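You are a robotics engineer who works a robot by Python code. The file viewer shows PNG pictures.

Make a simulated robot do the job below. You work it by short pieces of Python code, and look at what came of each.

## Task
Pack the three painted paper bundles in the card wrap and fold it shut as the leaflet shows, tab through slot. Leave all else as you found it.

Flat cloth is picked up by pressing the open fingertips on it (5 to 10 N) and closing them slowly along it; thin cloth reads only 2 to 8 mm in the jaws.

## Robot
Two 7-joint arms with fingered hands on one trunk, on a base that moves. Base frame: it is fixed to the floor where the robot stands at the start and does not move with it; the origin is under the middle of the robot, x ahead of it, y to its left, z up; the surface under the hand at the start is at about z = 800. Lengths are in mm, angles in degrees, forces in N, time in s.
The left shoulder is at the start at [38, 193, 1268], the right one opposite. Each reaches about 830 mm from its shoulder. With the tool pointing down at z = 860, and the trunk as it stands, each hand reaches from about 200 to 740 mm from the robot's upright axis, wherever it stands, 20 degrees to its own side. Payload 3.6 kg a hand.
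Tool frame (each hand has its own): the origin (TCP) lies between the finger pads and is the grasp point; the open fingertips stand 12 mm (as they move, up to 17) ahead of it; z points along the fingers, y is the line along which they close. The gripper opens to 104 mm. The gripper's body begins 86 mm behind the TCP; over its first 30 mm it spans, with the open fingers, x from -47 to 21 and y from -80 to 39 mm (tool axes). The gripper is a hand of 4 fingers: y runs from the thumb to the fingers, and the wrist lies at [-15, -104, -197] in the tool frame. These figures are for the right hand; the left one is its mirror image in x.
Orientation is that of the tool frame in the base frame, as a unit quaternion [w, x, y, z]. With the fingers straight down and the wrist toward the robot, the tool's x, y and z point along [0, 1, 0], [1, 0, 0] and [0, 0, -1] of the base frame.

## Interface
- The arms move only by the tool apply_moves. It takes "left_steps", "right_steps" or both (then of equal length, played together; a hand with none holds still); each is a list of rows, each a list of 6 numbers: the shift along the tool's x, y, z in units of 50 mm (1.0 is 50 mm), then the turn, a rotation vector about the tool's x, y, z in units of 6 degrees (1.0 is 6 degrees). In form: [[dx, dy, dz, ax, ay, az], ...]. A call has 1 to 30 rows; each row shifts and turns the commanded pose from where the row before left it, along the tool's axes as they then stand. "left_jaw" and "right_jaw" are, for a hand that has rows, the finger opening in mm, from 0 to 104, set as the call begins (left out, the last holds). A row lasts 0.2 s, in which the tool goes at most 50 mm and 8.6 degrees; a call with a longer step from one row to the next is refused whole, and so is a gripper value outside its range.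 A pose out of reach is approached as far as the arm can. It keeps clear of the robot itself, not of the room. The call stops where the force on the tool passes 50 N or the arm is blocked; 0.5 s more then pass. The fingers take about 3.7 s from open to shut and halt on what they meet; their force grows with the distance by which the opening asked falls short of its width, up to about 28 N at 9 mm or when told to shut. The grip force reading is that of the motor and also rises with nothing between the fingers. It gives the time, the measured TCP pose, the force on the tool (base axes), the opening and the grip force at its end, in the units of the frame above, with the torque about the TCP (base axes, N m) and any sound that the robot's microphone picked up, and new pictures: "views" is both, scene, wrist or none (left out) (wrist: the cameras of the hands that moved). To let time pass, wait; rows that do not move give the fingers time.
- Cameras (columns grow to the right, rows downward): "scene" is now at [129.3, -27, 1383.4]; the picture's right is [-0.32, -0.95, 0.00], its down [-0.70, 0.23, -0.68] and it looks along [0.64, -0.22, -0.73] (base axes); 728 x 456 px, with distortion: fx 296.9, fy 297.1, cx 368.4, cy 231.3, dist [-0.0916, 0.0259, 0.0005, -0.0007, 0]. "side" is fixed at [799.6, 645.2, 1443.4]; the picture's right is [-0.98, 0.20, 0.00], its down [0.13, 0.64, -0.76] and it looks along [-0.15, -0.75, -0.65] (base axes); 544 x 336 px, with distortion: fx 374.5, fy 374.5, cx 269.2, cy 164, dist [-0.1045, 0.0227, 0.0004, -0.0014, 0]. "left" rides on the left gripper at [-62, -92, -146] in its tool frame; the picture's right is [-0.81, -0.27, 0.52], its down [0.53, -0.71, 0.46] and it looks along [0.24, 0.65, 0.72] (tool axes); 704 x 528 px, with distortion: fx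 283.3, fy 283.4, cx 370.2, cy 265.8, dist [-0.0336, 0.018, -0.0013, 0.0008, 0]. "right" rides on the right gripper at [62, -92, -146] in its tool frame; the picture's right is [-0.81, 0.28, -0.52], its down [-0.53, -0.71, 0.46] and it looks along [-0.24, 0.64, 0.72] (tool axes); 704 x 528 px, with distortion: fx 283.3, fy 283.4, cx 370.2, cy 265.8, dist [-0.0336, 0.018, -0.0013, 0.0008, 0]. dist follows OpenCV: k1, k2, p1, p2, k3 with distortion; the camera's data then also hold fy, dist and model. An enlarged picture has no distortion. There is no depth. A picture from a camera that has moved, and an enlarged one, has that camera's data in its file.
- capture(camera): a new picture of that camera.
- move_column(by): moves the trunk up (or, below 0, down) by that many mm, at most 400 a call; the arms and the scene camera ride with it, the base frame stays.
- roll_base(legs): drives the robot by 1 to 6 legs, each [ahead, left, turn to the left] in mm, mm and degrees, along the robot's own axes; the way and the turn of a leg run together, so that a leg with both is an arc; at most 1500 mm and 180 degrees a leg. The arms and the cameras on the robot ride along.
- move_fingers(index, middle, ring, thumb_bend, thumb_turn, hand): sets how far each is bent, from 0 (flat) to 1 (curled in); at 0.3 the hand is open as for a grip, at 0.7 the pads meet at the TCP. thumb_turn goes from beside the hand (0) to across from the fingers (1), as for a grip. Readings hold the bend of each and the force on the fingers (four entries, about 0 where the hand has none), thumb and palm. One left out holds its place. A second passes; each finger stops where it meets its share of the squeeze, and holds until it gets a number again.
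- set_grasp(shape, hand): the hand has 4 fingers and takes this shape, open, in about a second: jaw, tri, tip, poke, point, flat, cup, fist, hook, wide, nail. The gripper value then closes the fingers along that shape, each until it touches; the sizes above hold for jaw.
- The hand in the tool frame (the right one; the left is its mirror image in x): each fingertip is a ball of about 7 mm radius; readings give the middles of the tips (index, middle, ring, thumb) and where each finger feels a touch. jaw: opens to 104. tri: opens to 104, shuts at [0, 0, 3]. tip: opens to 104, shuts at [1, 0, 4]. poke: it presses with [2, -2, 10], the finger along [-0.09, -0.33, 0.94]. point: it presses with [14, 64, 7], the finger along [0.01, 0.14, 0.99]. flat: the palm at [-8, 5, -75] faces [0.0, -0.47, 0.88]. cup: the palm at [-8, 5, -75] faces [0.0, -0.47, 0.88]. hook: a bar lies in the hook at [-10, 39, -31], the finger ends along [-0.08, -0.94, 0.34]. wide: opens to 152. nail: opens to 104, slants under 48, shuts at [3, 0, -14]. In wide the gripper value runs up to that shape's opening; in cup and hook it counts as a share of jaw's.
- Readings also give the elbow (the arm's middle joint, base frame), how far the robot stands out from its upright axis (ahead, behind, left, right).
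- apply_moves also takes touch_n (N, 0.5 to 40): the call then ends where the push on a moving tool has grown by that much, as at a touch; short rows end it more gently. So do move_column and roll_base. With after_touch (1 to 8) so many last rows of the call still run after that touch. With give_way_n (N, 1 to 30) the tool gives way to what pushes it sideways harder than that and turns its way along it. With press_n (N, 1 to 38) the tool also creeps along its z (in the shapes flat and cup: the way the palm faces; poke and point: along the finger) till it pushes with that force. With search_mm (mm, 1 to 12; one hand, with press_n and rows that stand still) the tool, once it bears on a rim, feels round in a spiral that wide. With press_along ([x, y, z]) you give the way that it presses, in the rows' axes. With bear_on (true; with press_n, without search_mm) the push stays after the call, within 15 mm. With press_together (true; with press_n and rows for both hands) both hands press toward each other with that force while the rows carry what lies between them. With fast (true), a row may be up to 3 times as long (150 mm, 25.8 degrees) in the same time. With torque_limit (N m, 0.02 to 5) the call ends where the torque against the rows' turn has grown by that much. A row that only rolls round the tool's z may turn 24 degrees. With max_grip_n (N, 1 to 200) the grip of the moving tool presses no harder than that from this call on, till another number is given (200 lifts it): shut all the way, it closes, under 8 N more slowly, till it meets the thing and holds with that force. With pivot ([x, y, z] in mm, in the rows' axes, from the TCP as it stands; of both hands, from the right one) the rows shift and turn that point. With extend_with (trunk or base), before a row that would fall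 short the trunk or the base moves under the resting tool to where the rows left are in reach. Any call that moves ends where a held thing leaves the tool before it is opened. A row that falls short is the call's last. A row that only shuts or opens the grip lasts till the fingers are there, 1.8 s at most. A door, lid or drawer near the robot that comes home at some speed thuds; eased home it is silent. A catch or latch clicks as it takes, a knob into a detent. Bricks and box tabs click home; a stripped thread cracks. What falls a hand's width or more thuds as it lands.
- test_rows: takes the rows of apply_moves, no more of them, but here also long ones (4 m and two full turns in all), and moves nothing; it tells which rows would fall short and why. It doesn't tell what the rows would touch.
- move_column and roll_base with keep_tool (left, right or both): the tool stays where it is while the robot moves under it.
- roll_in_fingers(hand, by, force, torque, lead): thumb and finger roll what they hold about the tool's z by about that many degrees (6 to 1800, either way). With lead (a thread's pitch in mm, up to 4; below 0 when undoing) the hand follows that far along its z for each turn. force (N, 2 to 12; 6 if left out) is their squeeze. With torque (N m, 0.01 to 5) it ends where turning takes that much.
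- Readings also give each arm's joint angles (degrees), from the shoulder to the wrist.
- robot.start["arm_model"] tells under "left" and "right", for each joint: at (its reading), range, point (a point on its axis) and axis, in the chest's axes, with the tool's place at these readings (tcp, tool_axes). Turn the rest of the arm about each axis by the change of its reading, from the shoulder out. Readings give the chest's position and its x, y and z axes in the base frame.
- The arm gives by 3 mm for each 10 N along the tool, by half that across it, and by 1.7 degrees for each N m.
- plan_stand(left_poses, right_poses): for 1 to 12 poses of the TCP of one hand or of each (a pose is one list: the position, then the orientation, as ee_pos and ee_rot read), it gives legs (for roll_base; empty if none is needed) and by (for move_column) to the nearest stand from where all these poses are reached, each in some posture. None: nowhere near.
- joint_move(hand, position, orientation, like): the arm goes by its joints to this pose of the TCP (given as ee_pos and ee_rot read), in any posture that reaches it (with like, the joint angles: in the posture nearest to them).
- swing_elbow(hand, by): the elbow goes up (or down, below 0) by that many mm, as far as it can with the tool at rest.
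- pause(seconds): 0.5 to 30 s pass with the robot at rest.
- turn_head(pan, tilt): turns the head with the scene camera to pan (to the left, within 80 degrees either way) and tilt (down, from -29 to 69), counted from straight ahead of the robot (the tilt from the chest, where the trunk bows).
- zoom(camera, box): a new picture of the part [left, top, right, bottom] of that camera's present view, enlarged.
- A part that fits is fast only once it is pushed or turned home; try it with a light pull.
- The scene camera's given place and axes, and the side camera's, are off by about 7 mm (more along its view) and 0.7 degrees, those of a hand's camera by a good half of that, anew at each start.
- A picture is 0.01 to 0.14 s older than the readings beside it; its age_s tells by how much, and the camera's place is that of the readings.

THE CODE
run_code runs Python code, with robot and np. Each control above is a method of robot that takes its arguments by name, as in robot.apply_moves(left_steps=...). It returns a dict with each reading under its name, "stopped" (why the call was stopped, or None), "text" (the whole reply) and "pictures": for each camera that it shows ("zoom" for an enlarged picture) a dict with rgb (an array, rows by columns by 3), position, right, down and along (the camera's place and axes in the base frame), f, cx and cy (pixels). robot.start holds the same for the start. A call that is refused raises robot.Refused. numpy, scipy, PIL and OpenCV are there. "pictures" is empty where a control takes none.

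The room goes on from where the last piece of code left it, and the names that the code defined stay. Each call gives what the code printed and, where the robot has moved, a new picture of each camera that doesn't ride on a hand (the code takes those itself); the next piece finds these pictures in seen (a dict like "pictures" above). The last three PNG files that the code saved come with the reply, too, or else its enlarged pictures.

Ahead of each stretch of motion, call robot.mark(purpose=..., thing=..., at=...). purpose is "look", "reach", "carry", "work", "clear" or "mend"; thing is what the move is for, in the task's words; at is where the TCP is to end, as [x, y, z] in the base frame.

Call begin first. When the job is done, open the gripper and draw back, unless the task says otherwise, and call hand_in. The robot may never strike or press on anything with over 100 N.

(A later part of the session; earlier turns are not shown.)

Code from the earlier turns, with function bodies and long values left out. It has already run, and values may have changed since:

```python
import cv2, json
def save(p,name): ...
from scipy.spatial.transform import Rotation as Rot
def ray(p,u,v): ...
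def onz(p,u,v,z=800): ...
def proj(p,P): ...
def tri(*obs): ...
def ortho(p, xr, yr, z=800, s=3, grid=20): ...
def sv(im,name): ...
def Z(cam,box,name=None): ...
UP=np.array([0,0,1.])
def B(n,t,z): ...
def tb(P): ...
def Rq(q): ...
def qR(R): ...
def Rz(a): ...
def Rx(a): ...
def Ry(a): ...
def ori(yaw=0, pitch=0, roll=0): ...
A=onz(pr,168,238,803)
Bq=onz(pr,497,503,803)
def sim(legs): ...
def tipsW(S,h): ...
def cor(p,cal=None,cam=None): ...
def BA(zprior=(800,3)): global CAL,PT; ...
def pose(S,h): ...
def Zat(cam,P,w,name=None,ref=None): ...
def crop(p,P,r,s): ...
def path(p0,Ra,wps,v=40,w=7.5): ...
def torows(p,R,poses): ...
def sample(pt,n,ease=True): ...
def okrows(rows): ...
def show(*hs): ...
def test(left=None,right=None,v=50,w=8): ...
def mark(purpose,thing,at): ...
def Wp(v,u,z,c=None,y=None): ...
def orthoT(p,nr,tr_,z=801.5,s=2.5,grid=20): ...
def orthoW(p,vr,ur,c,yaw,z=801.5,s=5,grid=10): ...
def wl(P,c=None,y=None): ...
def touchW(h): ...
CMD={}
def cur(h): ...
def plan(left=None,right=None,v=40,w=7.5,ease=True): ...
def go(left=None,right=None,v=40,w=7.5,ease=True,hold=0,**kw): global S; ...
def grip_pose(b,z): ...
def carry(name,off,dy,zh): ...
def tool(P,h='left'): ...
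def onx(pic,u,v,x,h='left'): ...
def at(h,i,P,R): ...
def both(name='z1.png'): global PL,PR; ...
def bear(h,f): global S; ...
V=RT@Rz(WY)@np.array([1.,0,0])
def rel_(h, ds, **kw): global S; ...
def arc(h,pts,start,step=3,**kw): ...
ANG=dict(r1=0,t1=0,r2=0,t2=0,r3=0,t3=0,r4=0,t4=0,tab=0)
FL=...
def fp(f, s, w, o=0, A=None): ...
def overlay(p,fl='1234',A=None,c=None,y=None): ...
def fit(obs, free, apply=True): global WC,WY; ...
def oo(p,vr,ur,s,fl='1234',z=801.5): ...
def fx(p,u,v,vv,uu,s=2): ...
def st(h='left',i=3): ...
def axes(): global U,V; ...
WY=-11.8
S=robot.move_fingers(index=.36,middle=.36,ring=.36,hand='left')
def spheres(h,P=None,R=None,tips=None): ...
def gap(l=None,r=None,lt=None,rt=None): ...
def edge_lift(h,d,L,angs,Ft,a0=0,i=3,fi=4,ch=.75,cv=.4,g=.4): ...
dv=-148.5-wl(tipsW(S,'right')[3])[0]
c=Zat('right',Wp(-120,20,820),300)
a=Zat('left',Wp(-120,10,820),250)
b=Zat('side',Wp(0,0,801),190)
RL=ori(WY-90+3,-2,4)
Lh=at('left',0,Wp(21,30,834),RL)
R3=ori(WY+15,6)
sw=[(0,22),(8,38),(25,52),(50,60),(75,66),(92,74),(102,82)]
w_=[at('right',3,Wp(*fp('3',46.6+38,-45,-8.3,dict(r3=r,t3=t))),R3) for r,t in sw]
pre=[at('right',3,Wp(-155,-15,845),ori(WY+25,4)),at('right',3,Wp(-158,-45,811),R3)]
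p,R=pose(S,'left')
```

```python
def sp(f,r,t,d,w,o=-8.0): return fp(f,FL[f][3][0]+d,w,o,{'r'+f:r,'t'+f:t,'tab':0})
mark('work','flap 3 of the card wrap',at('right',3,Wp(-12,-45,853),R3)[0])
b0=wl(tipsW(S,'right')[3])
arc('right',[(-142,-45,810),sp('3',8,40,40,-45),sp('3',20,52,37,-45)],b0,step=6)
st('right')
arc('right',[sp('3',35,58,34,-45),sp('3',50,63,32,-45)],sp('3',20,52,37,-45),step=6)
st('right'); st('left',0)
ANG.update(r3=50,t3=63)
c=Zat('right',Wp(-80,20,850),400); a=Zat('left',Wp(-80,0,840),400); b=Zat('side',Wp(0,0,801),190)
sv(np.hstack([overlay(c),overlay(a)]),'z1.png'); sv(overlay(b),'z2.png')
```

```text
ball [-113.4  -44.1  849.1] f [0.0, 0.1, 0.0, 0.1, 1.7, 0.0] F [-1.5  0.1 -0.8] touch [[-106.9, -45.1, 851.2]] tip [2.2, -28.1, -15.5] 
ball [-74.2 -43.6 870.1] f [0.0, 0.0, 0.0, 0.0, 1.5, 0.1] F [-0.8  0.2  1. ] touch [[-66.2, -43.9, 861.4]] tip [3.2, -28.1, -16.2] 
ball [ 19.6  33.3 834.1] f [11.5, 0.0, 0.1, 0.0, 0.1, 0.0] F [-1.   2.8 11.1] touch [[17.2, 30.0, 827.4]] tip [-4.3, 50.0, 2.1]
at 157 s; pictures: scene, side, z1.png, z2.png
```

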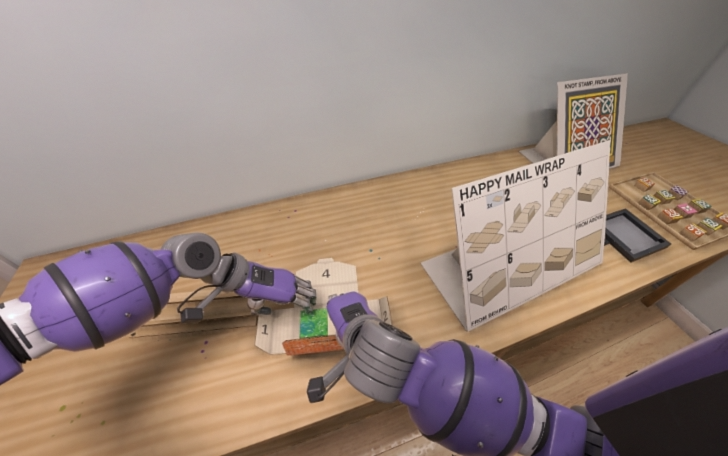

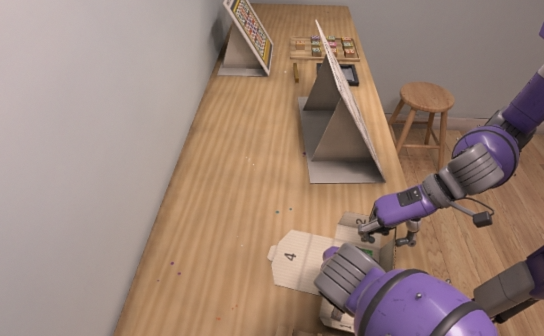

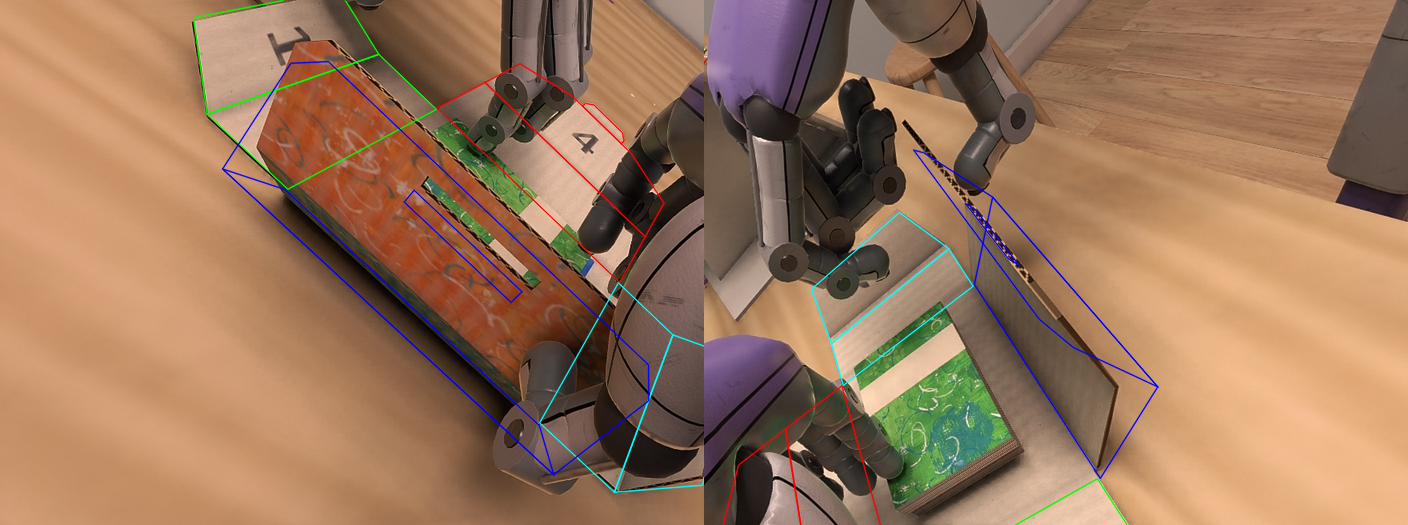

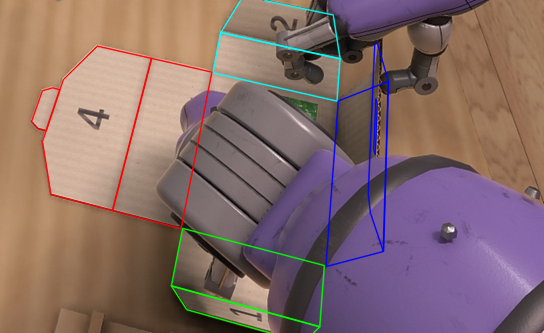

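```python
fit([(c,259,150,'3',46.6,71,-.75),(c,294,43,'3',89,71,-.75),(c,332,40,'3',97.3,62.5,-.75),(a,1116-704,387,'3',46.6,71,0),(a,903-704,121,'3',97.3,-62.5,0),(a,1098-704,468,'3',0,71,0),(b,93,43,'4',94.7,-71,.75),(b,48,192,'4',94.7,71,.75)],['r3','t3','pose']); axes()
b0=wl(tipsW(S,'right')[3]); print(b0,sp('3',ANG['r3'],ANG['t3'],24,-45,-10))
arc('right',[sp('3',75,52,25,-44,-10),sp('3',87,55,25,-44,-10),sp('3',96,58,24,-44,-10)],b0,step=7)
st('right'); st('left',0)
ANG.update(r3=98,t3=55)
c=Zat('right',Wp(-30,20,850),400); a=Zat('left',Wp(-40,0,840),400); d=Zat('scene',Wp(0,0,801),220)
sv(np.hstack([overlay(c),overlay(a)]),'z1.png'); sv(overlay(d),'z2.png')
```

```text
{'r3': 64.9, 't3': 30.7} [463.9 396.9] -11.89 res mm [0.5 1.2 1.2 0.7 0.2 2.3 1.4 1.6]
[-76.1 -40.6 870.1] [-77.1 -45.  867.8]
ball [-28.5 -42.3 865.5] f [0.0, 4.0, 0.1, 0.1, 4.6, 0.0] F [-1.1  1.1  1.7] touch [[-2.3, -47.8, 882.0], [-21.6, -43.1, 858.2]] tip [4.1, -29.0, -14.8] 
ball [ 18.7  35.1 834. ] f [11.3, 0.0, 0.1, 0.0, 0.0, 0.0] F [-0.9  1.8 11. ] touch [[16.8, 30.3, 826.9]] tip [-4.3, 50.0, 2.1]
at 159 s; pictures: scene, side, z1.png, z2.png
```

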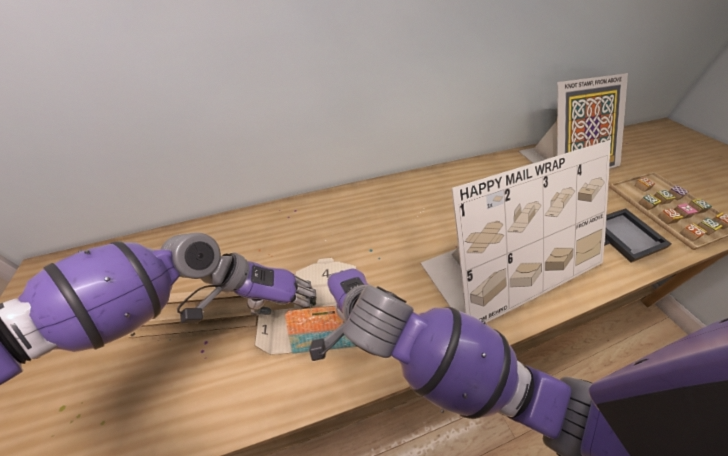

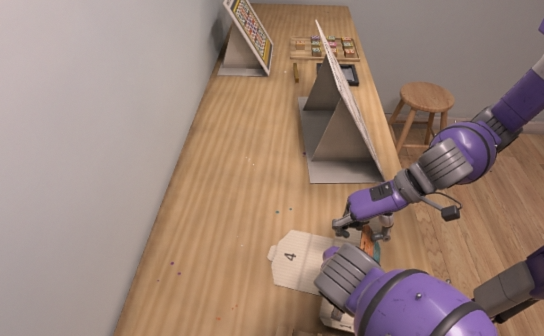

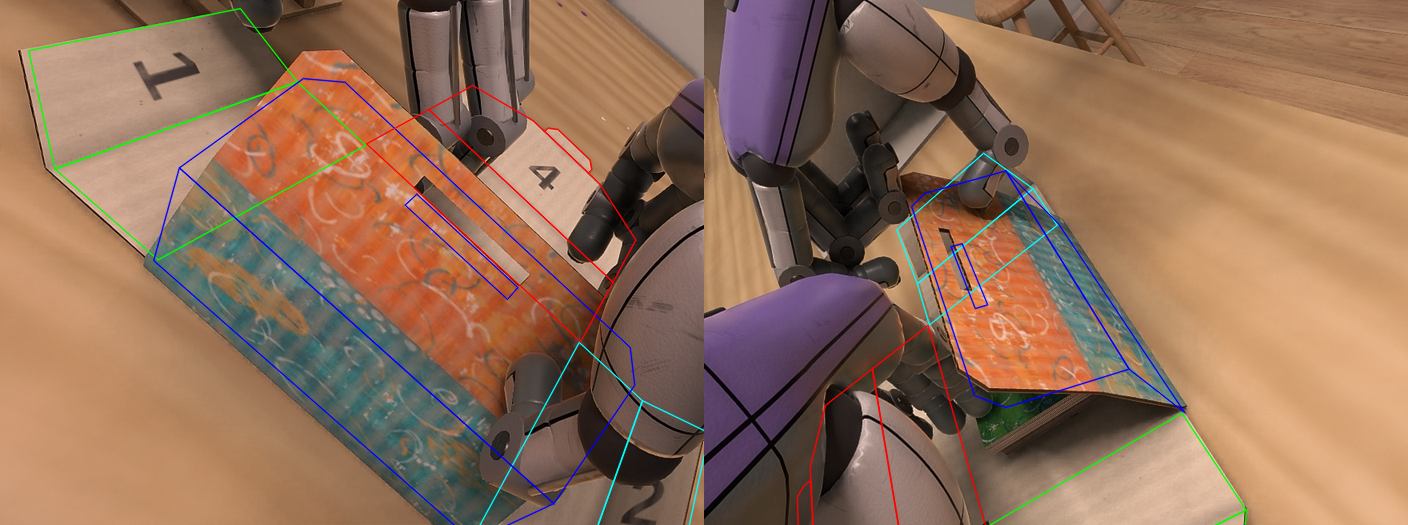

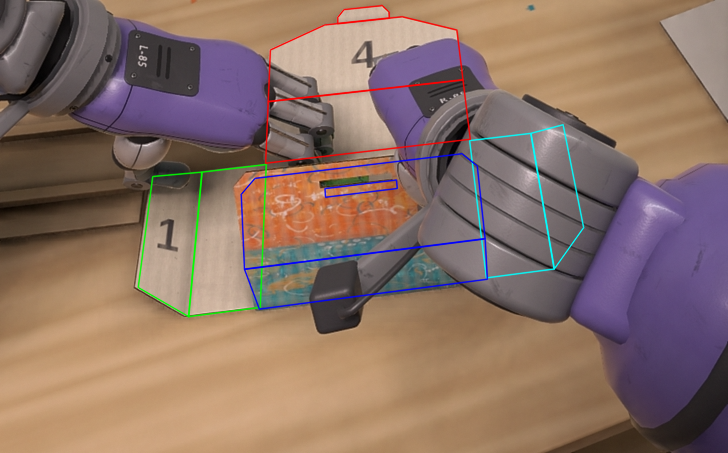

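```python
fit([(c,210,162,'3',46.6,71,-.75),(c,301,51,'3',89,71,-.75),(c,342,51,'3',97.3,62.5,-.75),(c,145,266,'3',0,71,-.75),(a,1092-704,388,'3',46.6,71,-.75),(a,1185-704,406,'3',0,71,-.75),(d,270,50,'4',94.7,71,.75),(d,458,30,'4',94.7,-71,.75)],['r3','t3','pose']); axes()
LA=B(353,131,803);LC=B(503,144,1070);LE=(Bq-A)/np.linalg.norm(Bq-A)
def leafgap():
    p,R=pose(S,'right'); w=p+R@np.array([-15,-104,-197.]); e=np.array(S['right_elbow'])
    C_,r_,n_=spheres('right'); C_=list(C_);r_=list(r_)
    for t,r in [(.2,55),(.38,68),(.55,55),(.75,55),(1,65)]: C_.append(w+(e-w)*t); r_.append(r); n_.append('arm%.2f'%t)
    G=np.array([LA+(LC-LA)*a+LE*b for a in np.linspace(0,1,30) for b in np.linspace(0,430,30)])
    D=np.linalg.norm(np.array(C_)[:,None]-G[None],axis=2).min(1)-np.array(r_); return round(D.min()),n_[D.argmin()]
CMD.pop('right',None)
R4=ori(WY+38,-3)
w_=[at('right',3,Wp(-42,-43,880),R3)+(12,),at('right',3,Wp(-52,-44,900),R3)+(14,),at('right',3,Wp(-42,-52,920),R3)+(20,),at('right',3,Wp(40,-75,915),ori(WY+30,0))]
w2=[at('right',0,Wp(175,-15,865),R4),at('right',0,Wp(187,6,826),R4),at('right',0,Wp(187,7,813),R4)+(8,)]
test(right=w_+w2); print([gap(r=x) for x in sample(path(*cur('right'),w_+w2),14)])
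```

```text
{'r3': 114.9, 't3': 5.9} [462.4 396.2] -11.79 res mm [2.3 0.2 0.5 1.3 3.7 1.1 0.6 0.4]
every row is in reach
right fingertips at the last pose, as now bent (base frame): [[720.0, 183.0, 812.0], [694.0, 168.0, 846.0], [694.0, 151.0, 855.0], [665.0, 175.0, 816.0]]
[(28.8, 'f1', 'f0'), (31.6, 'f1', 'f0'), (37.4, 'f1', 'f0'), (45.9, 'f1', 'f0'), (60.8, 'f1', 'f0'), (65.0, 'f1', 'f0tip'), (73.4, 'f2', 'f0'), (79.2, 'f2', 'f0tip'), (83.7, 'f1', 'thumbtip'), (88.3, 'f2', 'thumbtip'), (82.6, 'palm', 'camera'), (56.9, 'palm', 'camera'), (52.0, 'palm', 'camera'), (51.3, 'palm', 'camera')]
at 159 s; pictures: scene, side
```

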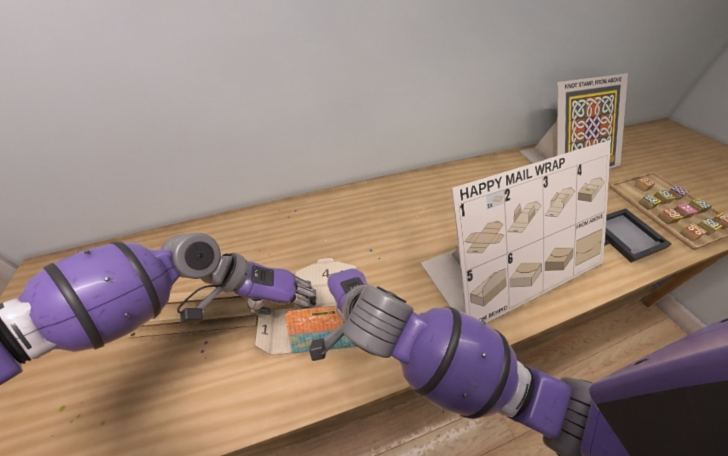

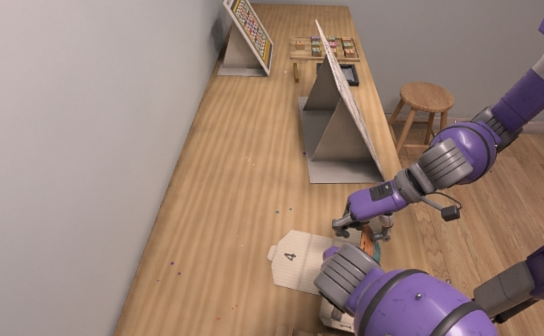

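```python
R4=ori(WY+30,-3)
w2=[at('right',0,Wp(175,-15,865),R4),at('right',0,Wp(187,6,826),R4),at('right',0,Wp(187,7,813),R4)+(8,)]
mark('reach','tab of the card wrap',w2[-1][0])
go(right=w_,v=30)
show('right'); print(leafgap(),[gap(r=x) for x in w2])
if leafgap()[0]>60:
    go(right=w2[:1],v=30); show('right'); print(leafgap())
    if leafgap()[0]>35:
        go(right=w2[1:],v=20); show('right'); print(leafgap())
both()
```

```text
t 161.6 stopped None []
right tcp [513.9 318.8 900.4] y [0.95, 0.31, 0.0] z [0.0, 0.0, -1.0] F [-0.6  0.  -0.1] w 40.4 g 0.0 ff [0.0, 0.1, 0.0, 0.1, 0.0, 0.0]
  tips [[539.3, 328.1, 914.7], [514.0, 309.5, 946.8], [515.1, 293.5, 955.4], [487.0, 311.1, 915.6]] q [36.3, 29.9, -33.8, 115.2, 22.8, -77.6, 24.3] elb [ 206.6   96.4 1011.8]
(87, 'arm0.38') [(83.2, 'f2', 'thumb'), (44.6, 'palm', 'camera'), (35.8, 'palm', 'camera')]
t 163.0 stopped None []
right tcp [606.5 334.8 851. ] y [0.95, 0.31, -0.05] z [-0.05, -0.01, -1.0] F [ 0.3 -0.  -1.1] w 40.4 g 0.1 ff [0.1, 0.0, 0.0, 0.1, 0.0, 0.0]
  tips [[632.5, 344.3, 864.0], [608.9, 326.0, 897.5], [610.5, 310.2, 906.2], [580.4, 327.2, 867.6]] q [48.4, 19.3, -37.0, 85.1, 24.8, -67.3, 15.3] elb [ 269.   148.2 1023.2]
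(41, 'arm0.38')
t 164.3 stopped None []
right tcp [620.9 353.6 801.5] y [0.95, 0.31, -0.05] z [-0.05, -0.02, -1.0] F [-0.7 -1.3  0. ] w 40.4 g 0.1 ff [0.0, 0.0, 0.0, 0.0, 0.0, 0.0]
  tips [[647.0, 363.1, 814.3], [623.4, 345.2, 848.0], [624.9, 329.4, 856.9], [594.8, 346.2, 818.2]] q [49.7, 13.4, -39.1, 71.0, 21.8, -57.9, 13.6] elb [ 278.7  181.4 1025.5]
(56, 'arm0.38')
at 164 s; pictures: scene, side, z1.png
```

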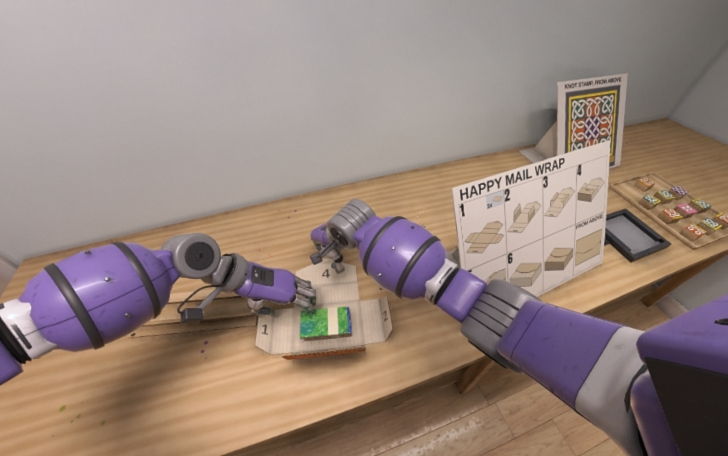

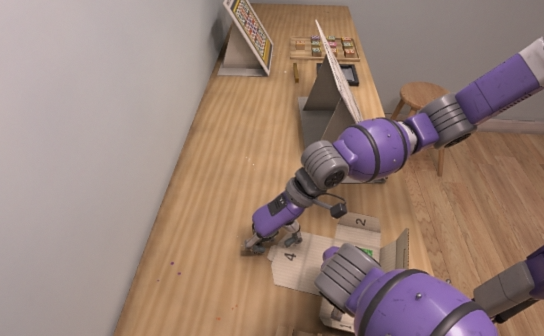

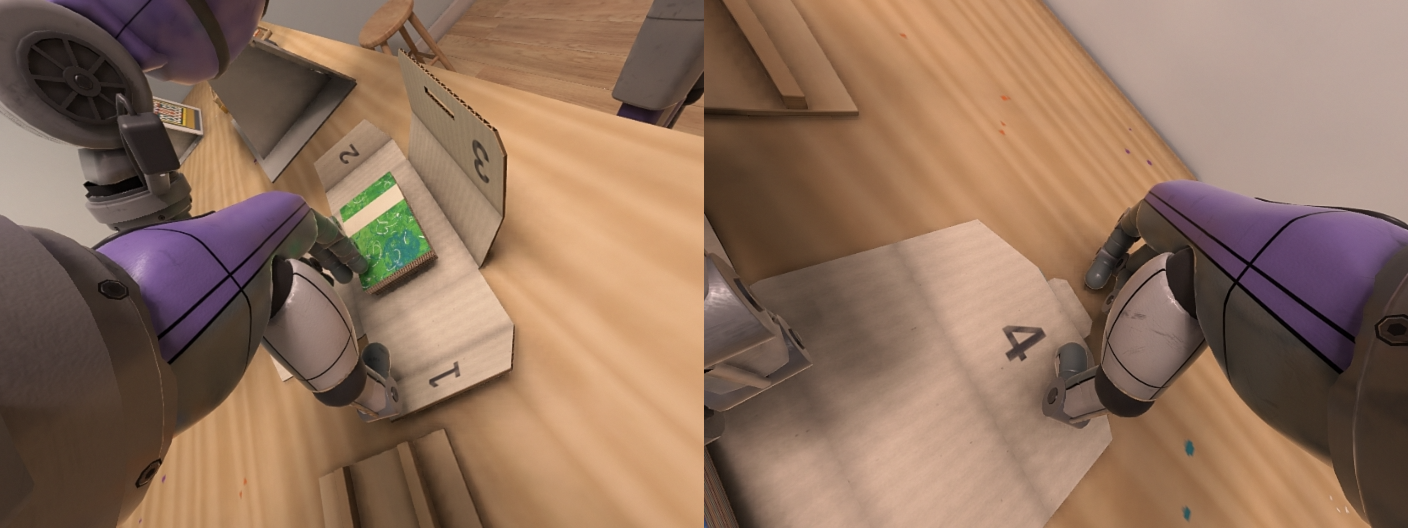

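```python
c=Zat('right',Wp(150,10,802),260); save(c,'z2.png')
fit([(PR,977-704,219,'4',94.7,71,.75),(PR,1111-704,440,'4',94.7,-71,.75),(PL,513,325,'1',43.5,-48.7,.75),(PL,392,139,'2',43.5,-48.7,.75)],['pose']); axes()
go(right=[at('right',0,Wp(186,7,802),R4)],v=2,touch_n=2,ease=False)
st('right',0); print(wl(tipsW(S,'right')[3]))
p,R=pose(S,'right'); dv=176.5-wl(tipsW(S,'right')[0])[0]; print(dv)
mark('work','tab of the card wrap',at('right',0,Wp(152,7,815),R4)[0])
go(right=[(p+V*dv,R)],v=2,press_n=2.5,press_along=[float(x) for x in R.T@(-UP)])
st('right',0)
c=Zat('right',Wp(165,5,805),130); b=Zat('side',Wp(165,0,805),91)
sv(np.hstack([overlay(c),cv2.resize(overlay(b),None,fx=c['rgb'].shape[0]/b['rgb'].shape[0],fy=c['rgb'].shape[0]/b['rgb'].shape[0])]),'z1.png')
```

```text
{} [462.9 396.4] -11.94 res mm [1.7 0.5 1.1 1.2]
ball [185.1   8.1 806.3] f [1.0, 0.0, 0.0, 0.0, 0.1, 0.0] F [-0.8  0.2  1.3] touch [[181.5, 9.2, 798.2]] tip [2.2, 26.7, -14.2] stopped in row 6 (right hand): the force on the tool changed by as much as was asked; the commanded pose now lies on the row's line, as far along as the tool got
[138.5 -20.3 810.1]
-8.62955671505722
ball [178.2   8.8 808.1] f [3.9, 0.1, 0.0, 0.0, 0.0, 0.0] F [2.  0.1 3.4] touch [[172.9, 9.5, 799.7]] tip [2.0, 27.8, -14.2]
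at 168 s; pictures: scene, side, z2.png, z1.png
```

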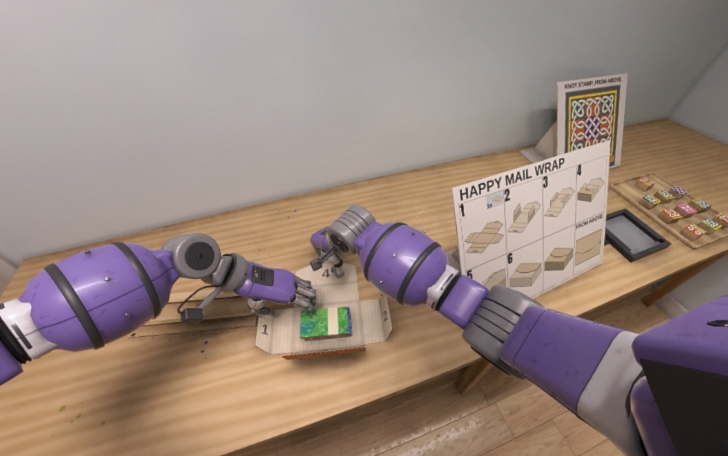

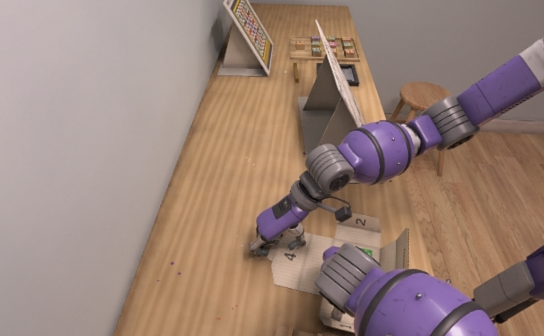

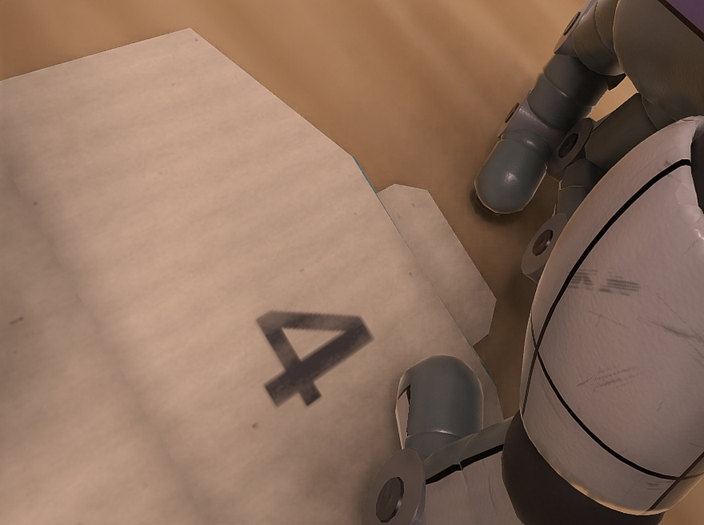

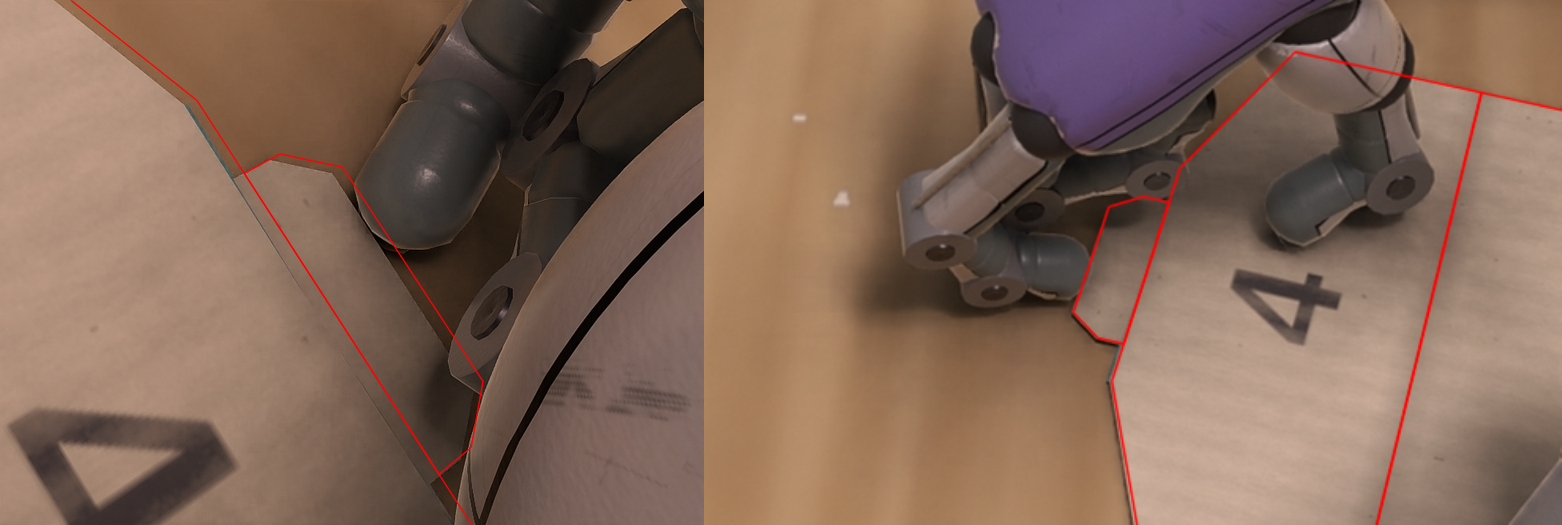

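```python
R=pose(S,'right')[1]
rel_('right',[-V*2,-V*1.7],press_n=2,press_along=[float(x) for x in R.T@(-UP)])
st('right',0)
if (Rz(-WY)@tb(S['right_contact_force']))[0]>3.8:
    edge_lift('right',V,13,[25,45],6,i=0,fi=0)
def side2(p,q,name='z1.png',ov=True):
    A_=overlay(p) if ov else np.asarray(p['rgb']).astype(np.uint8); B_=overlay(q) if ov else np.asarray(q['rgb']).astype(np.uint8)
    B_=cv2.resize(B_,(int(B_.shape[1]*A_.shape[0]/B_.shape[0]),A_.shape[0]),interpolation=cv2.INTER_CUBIC); sv(np.hstack([A_,B_]),name)
c=Zat('right',Wp(165,5,805),130); b=Zat('side',Wp(165,0,805),91); side2(c,b)
```

```text
ball [180.    6.8 807.8] f [6.3, 0.1, 0.0, 0.1, 0.0, 0.0] F [4.5 0.9 3.3] touch [[174.5, 8.1, 800.8]] tip [0.7, 30.3, -14.1] 
25 0 ball [176.6   5.3 811.4] f [6.2, 0.0, 0.0, 0.1, 0.1, 0.0] F [6.4 0.7 0.3] touch [[171.2, 7.2, 804.3]] tip [0.6, 28.0, -13.5] 
45 0.1 ball [176.5   5.4 817.4] f [7.5, 0.1, 0.1, 0.1, 0.0, 0.0] F [ 7.1 -0.4  0.9] touch [[170.9, 6.5, 810.6]] tip [0.8, 27.7, -14.4]
at 170 s; pictures: scene, side, z1.png
```

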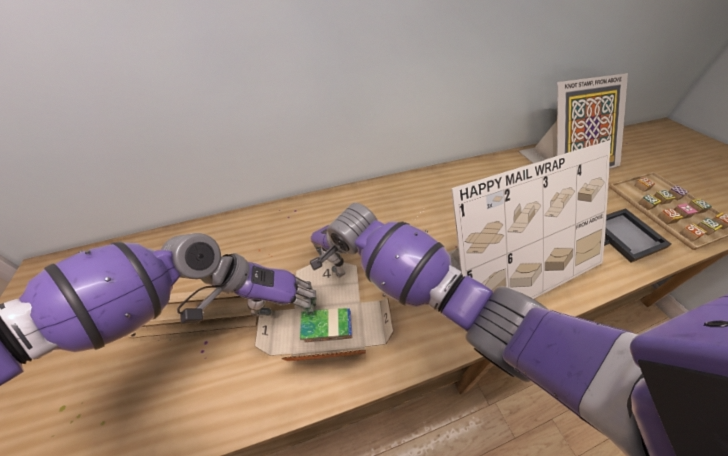

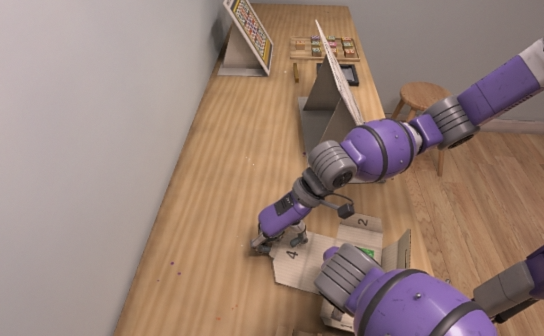

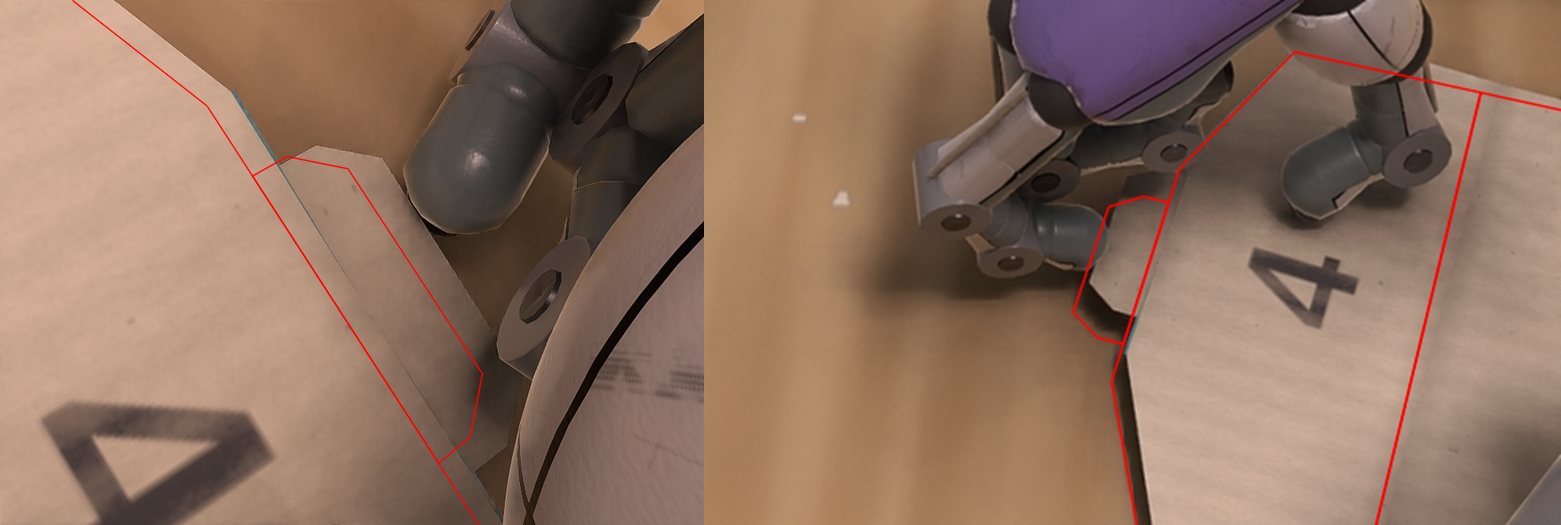

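```python
def piv(h,Ppiv,axis,deg,shift,n,**kw):
    global S
    p,R=pose(S,h); poses=[]
    for k in range(1,n+1):
        Q=Rot.from_rotvec(np.array(axis)*np.radians(deg)*k/n).as_matrix()
        poses.append((Ppiv+Q@(p-Ppiv)+np.array(shift)*k/n,Q@R))
    S=robot.apply_moves(**{h+'_steps':torows(p,R,poses)},**kw); CMD.pop(h,None)
R=pose(S,'right')[1]
piv('right',Wp(171,6.5,810.6),-R[:,0],8,-V*0.5,3)
st('right',0); print(wl(tipsW(S,'right')[3]))
piv('right',Wp(171,6.5,810.6),-R[:,0],4,-V*2.5,3)
st('right',0); print(wl(tipsW(S,'right')[3]))
c=Zat('right',Wp(165,5,805),130); b=Zat('side',Wp(165,0,805),91); side2(c,b)
```

```text
ball [174.4   3.8 816.8] f [6.5, 0.0, 0.1, 0.0, 0.6, 0.0] F [ 7.4 -1.3  0.3] touch [[169.6, 5.9, 807.5], [126.6, -27.6, 804.8]] tip [0.8, 27.7, -14.4] 
[126.2 -23.8 813. ]
ball [168.9   4.2 819.7] f [6.5, 0.0, 0.0, 0.0, 0.7, 0.1] F [ 6.2 -0.9  4.9] touch [[165.4, 4.3, 811.5], [124.9, -27.4, 802.2]] tip [2.5, 25.1, -15.1] 
[123.2 -22.1 811.5]
at 173 s; pictures: scene, side, z1.png
```

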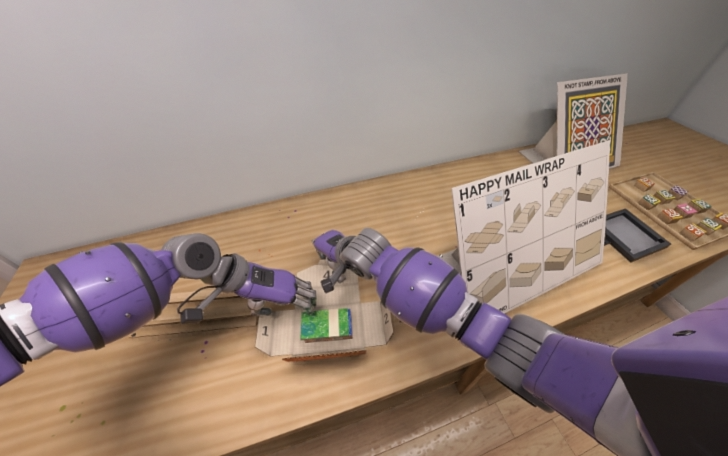

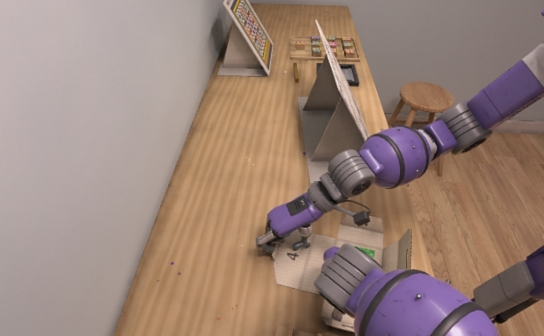

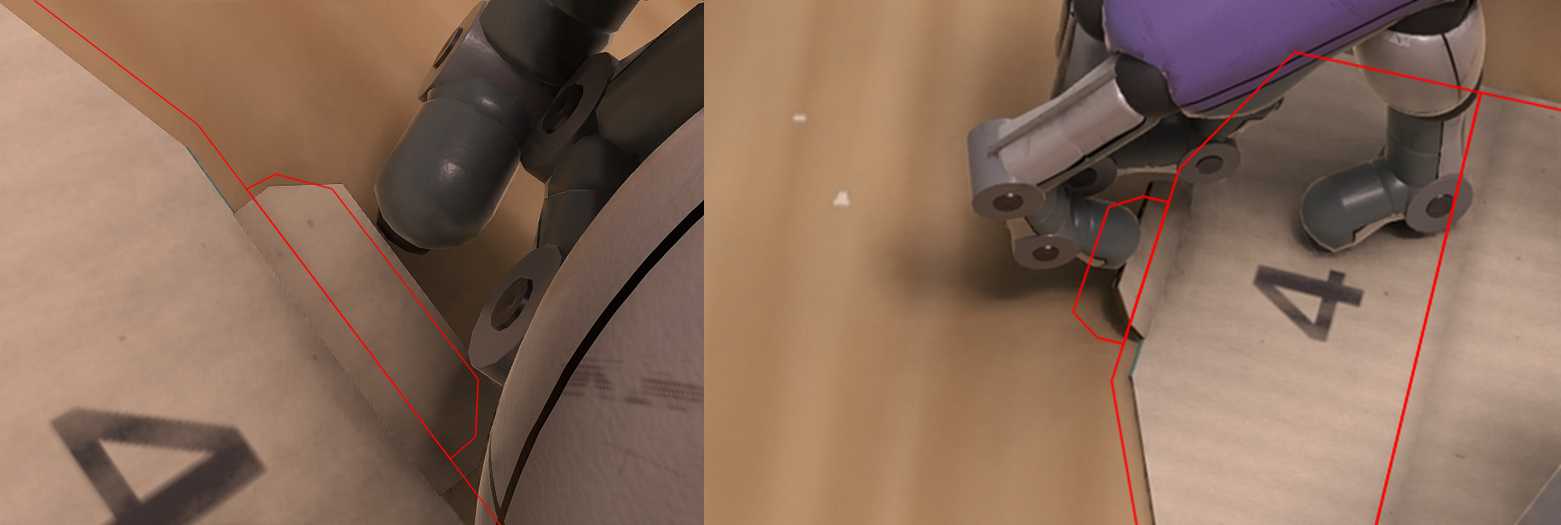

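```python
R=pose(S,'right')[1]
piv('right',tipsW(S,'right')[0],-R[:,0],0,-V*6+UP*1.8,2); st('right',0)
piv('right',tipsW(S,'right')[0],-R[:,0],-3,-V*6-UP*1.0,2); st('right',0)
piv('right',tipsW(S,'right')[0],-R[:,0],-5,-V*3-UP*4,3); st('right',0); print(wl(tipsW(S,'right')[3]),gap(),leafgap())
c=Zat('right',Wp(160,5,805),130); b=Zat('side',Wp(160,0,805),91); side2(c,b,ov=False)
```

```text
ball [161.5   4.3 820.3] f [6.1, 0.0, 0.0, 0.1, 0.0, 0.0] F [ 2.4 -1.8  5.3] touch [[157.4, 5.8, 813.1]] tip [1.7, 24.0, -14.9] 
ball [152.2   5.9 819.7] f [7.0, 0.0, 0.0, 0.0, 0.1, 0.0] F [-2.7 -3.3  7.1] touch [[150.4, 8.5, 811.6]] tip [1.9, 24.9, -14.8] 
ball [159.3   8.1 811. ] f [3.0, 0.1, 0.1, 0.1, 0.0, 0.1] F [ 2.2 -1.5  2.5] touch [[156.8, 9.8, 803.2]] tip [0.2, 33.9, -12.3] 
[105.7 -22.3 812.1] (35.6, 'palm', 'camera') (65, 'arm0.38')
at 177 s; pictures: scene, side, z1.png
```

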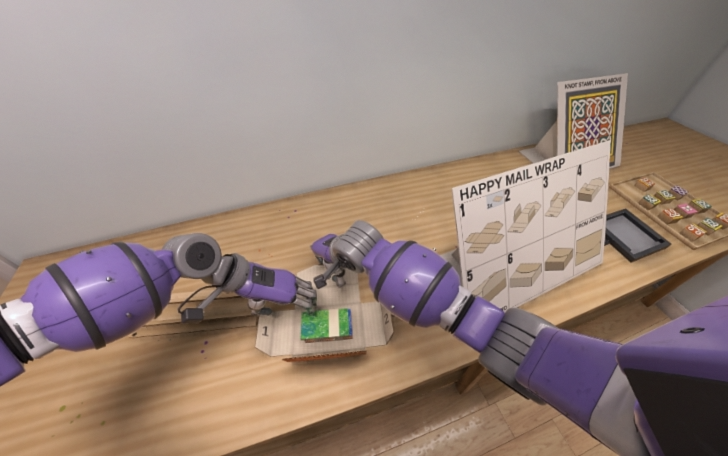

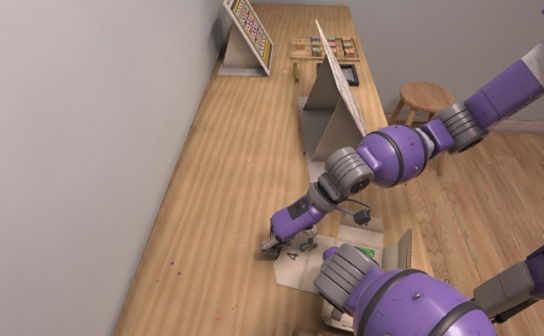

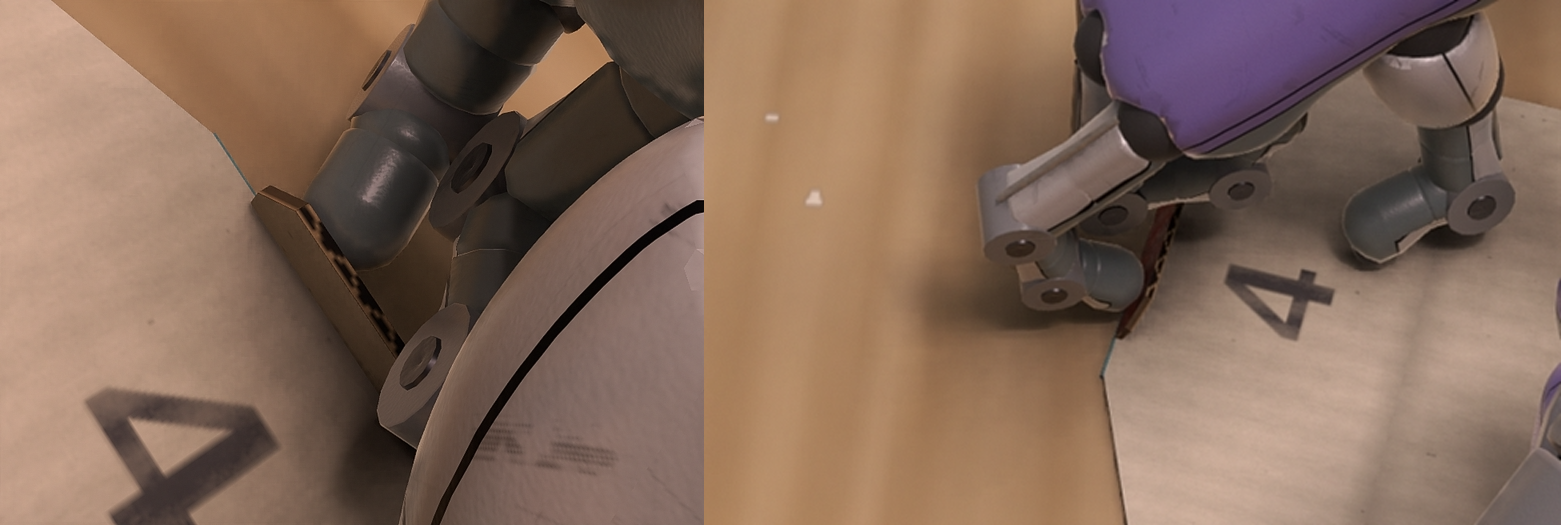

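```python
k_=333/525; ANG.update(tab=120,r3=50,t3=15)
fit([(c,296,209,'4',125.8,15,.75),(c,213,132,'4',112.8,30,.75),(c,252,203,'4',112.8,20,.75),(b,(1103-704)*k_,377*k_,'4',112.8,30,.75),(b,(1118-704)*k_,337*k_,'4',112.8,20,0)],['tab','pose'],False)
print(wl(onz(c,213,132,801.5)),wl(onz(b,(1103-704)*k_,377*k_,801.5)))
rel_('right',[-V*2+UP*.8,-V*2+UP*.5,-V*2]); st('right',0)
c=Zat('right',Wp(160,5,805),130); b=Zat('side',Wp(160,0,805),91); side2(c,b,ov=False)
```

```text
{'tab': 116.9} [458.3 405.3] -15.36 res mm [0.1 0.7 1.3 0.8 1.1]
[156.8  28.2 801.5] [158.4  28.5 801.5]
ball [148.    6.1 813.2] f [1.8, 0.0, 0.0, 0.0, 0.0, 0.1] F [-1.  -0.2  2. ] touch [[144.9, 8.8, 805.6]] tip [0.7, 28.5, -14.0]
at 178 s; pictures: scene, side, z1.png
```

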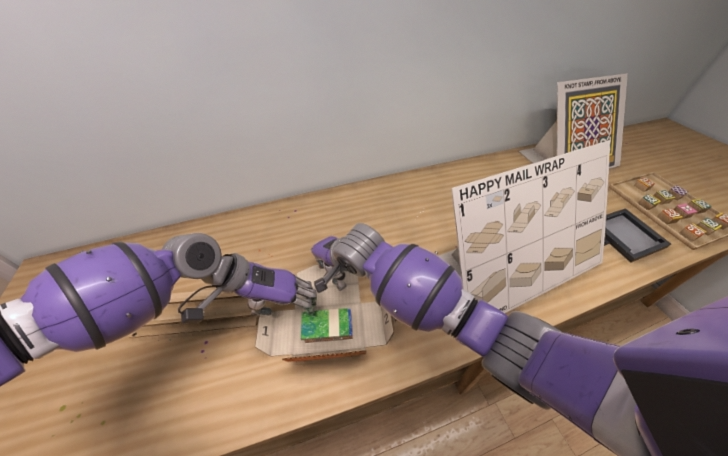

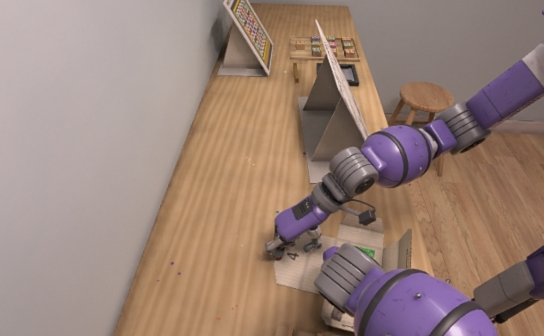

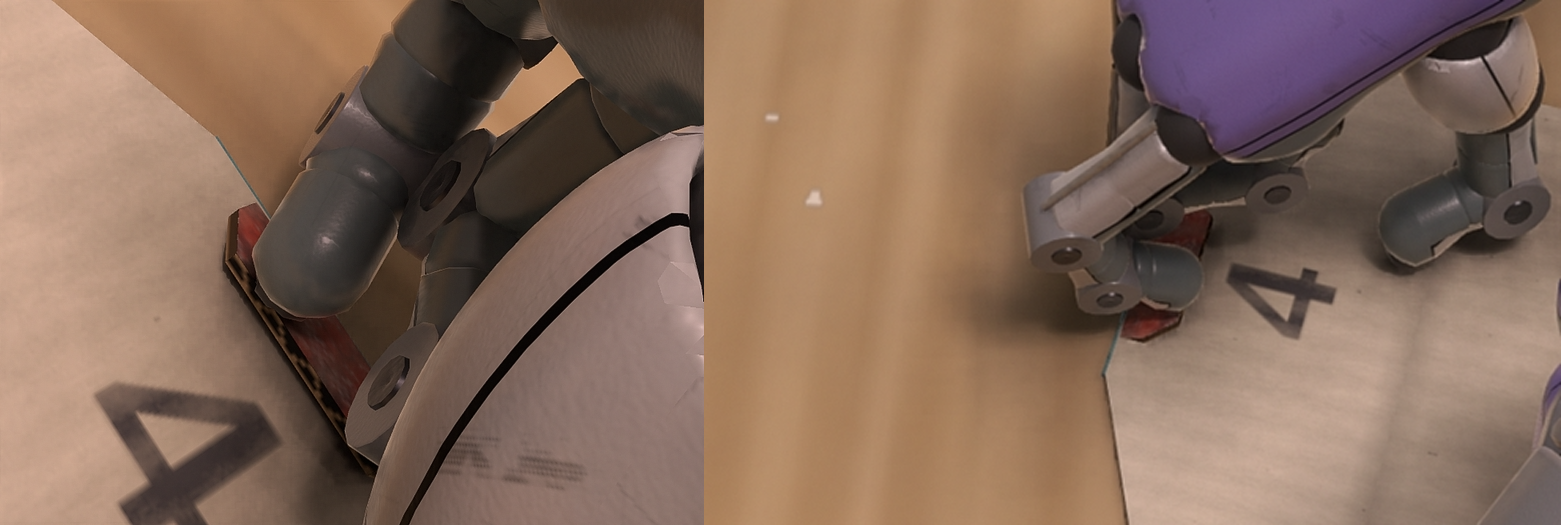

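```python
CMD.pop('right',None)
R4=ori(WY+28,-3)
w_=[at('right',0,Wp(155,6,821),ori(WY+29,0)),at('right',0,Wp(171,6,820),R4),at('right',0,Wp(175,6,811),R4)]
mark('reach','flap 4 of the card wrap',w_[-1][0])
go(right=w_,v=7); st('right',0); print(wl(tipsW(S,'right')[3]))
c=Zat('right',Wp(150,15,805),220); b=Zat('side',Wp(130,0,805),120); side2(c,b,ov=False)
d=Zat('scene',Wp(0,0,801),200); sv(overlay(d),'z2.png')
```

```text
ball [172.5   4.8 810. ] f [0.0, 0.0, 0.1, 0.1, 0.0, 0.0] F [-0.1 -0.6  0. ] touch [] tip [0.6, 26.3, -13.9] 
[125.  -20.4 814.1]
at 180 s; pictures: scene, side, z1.png, z2.png
```

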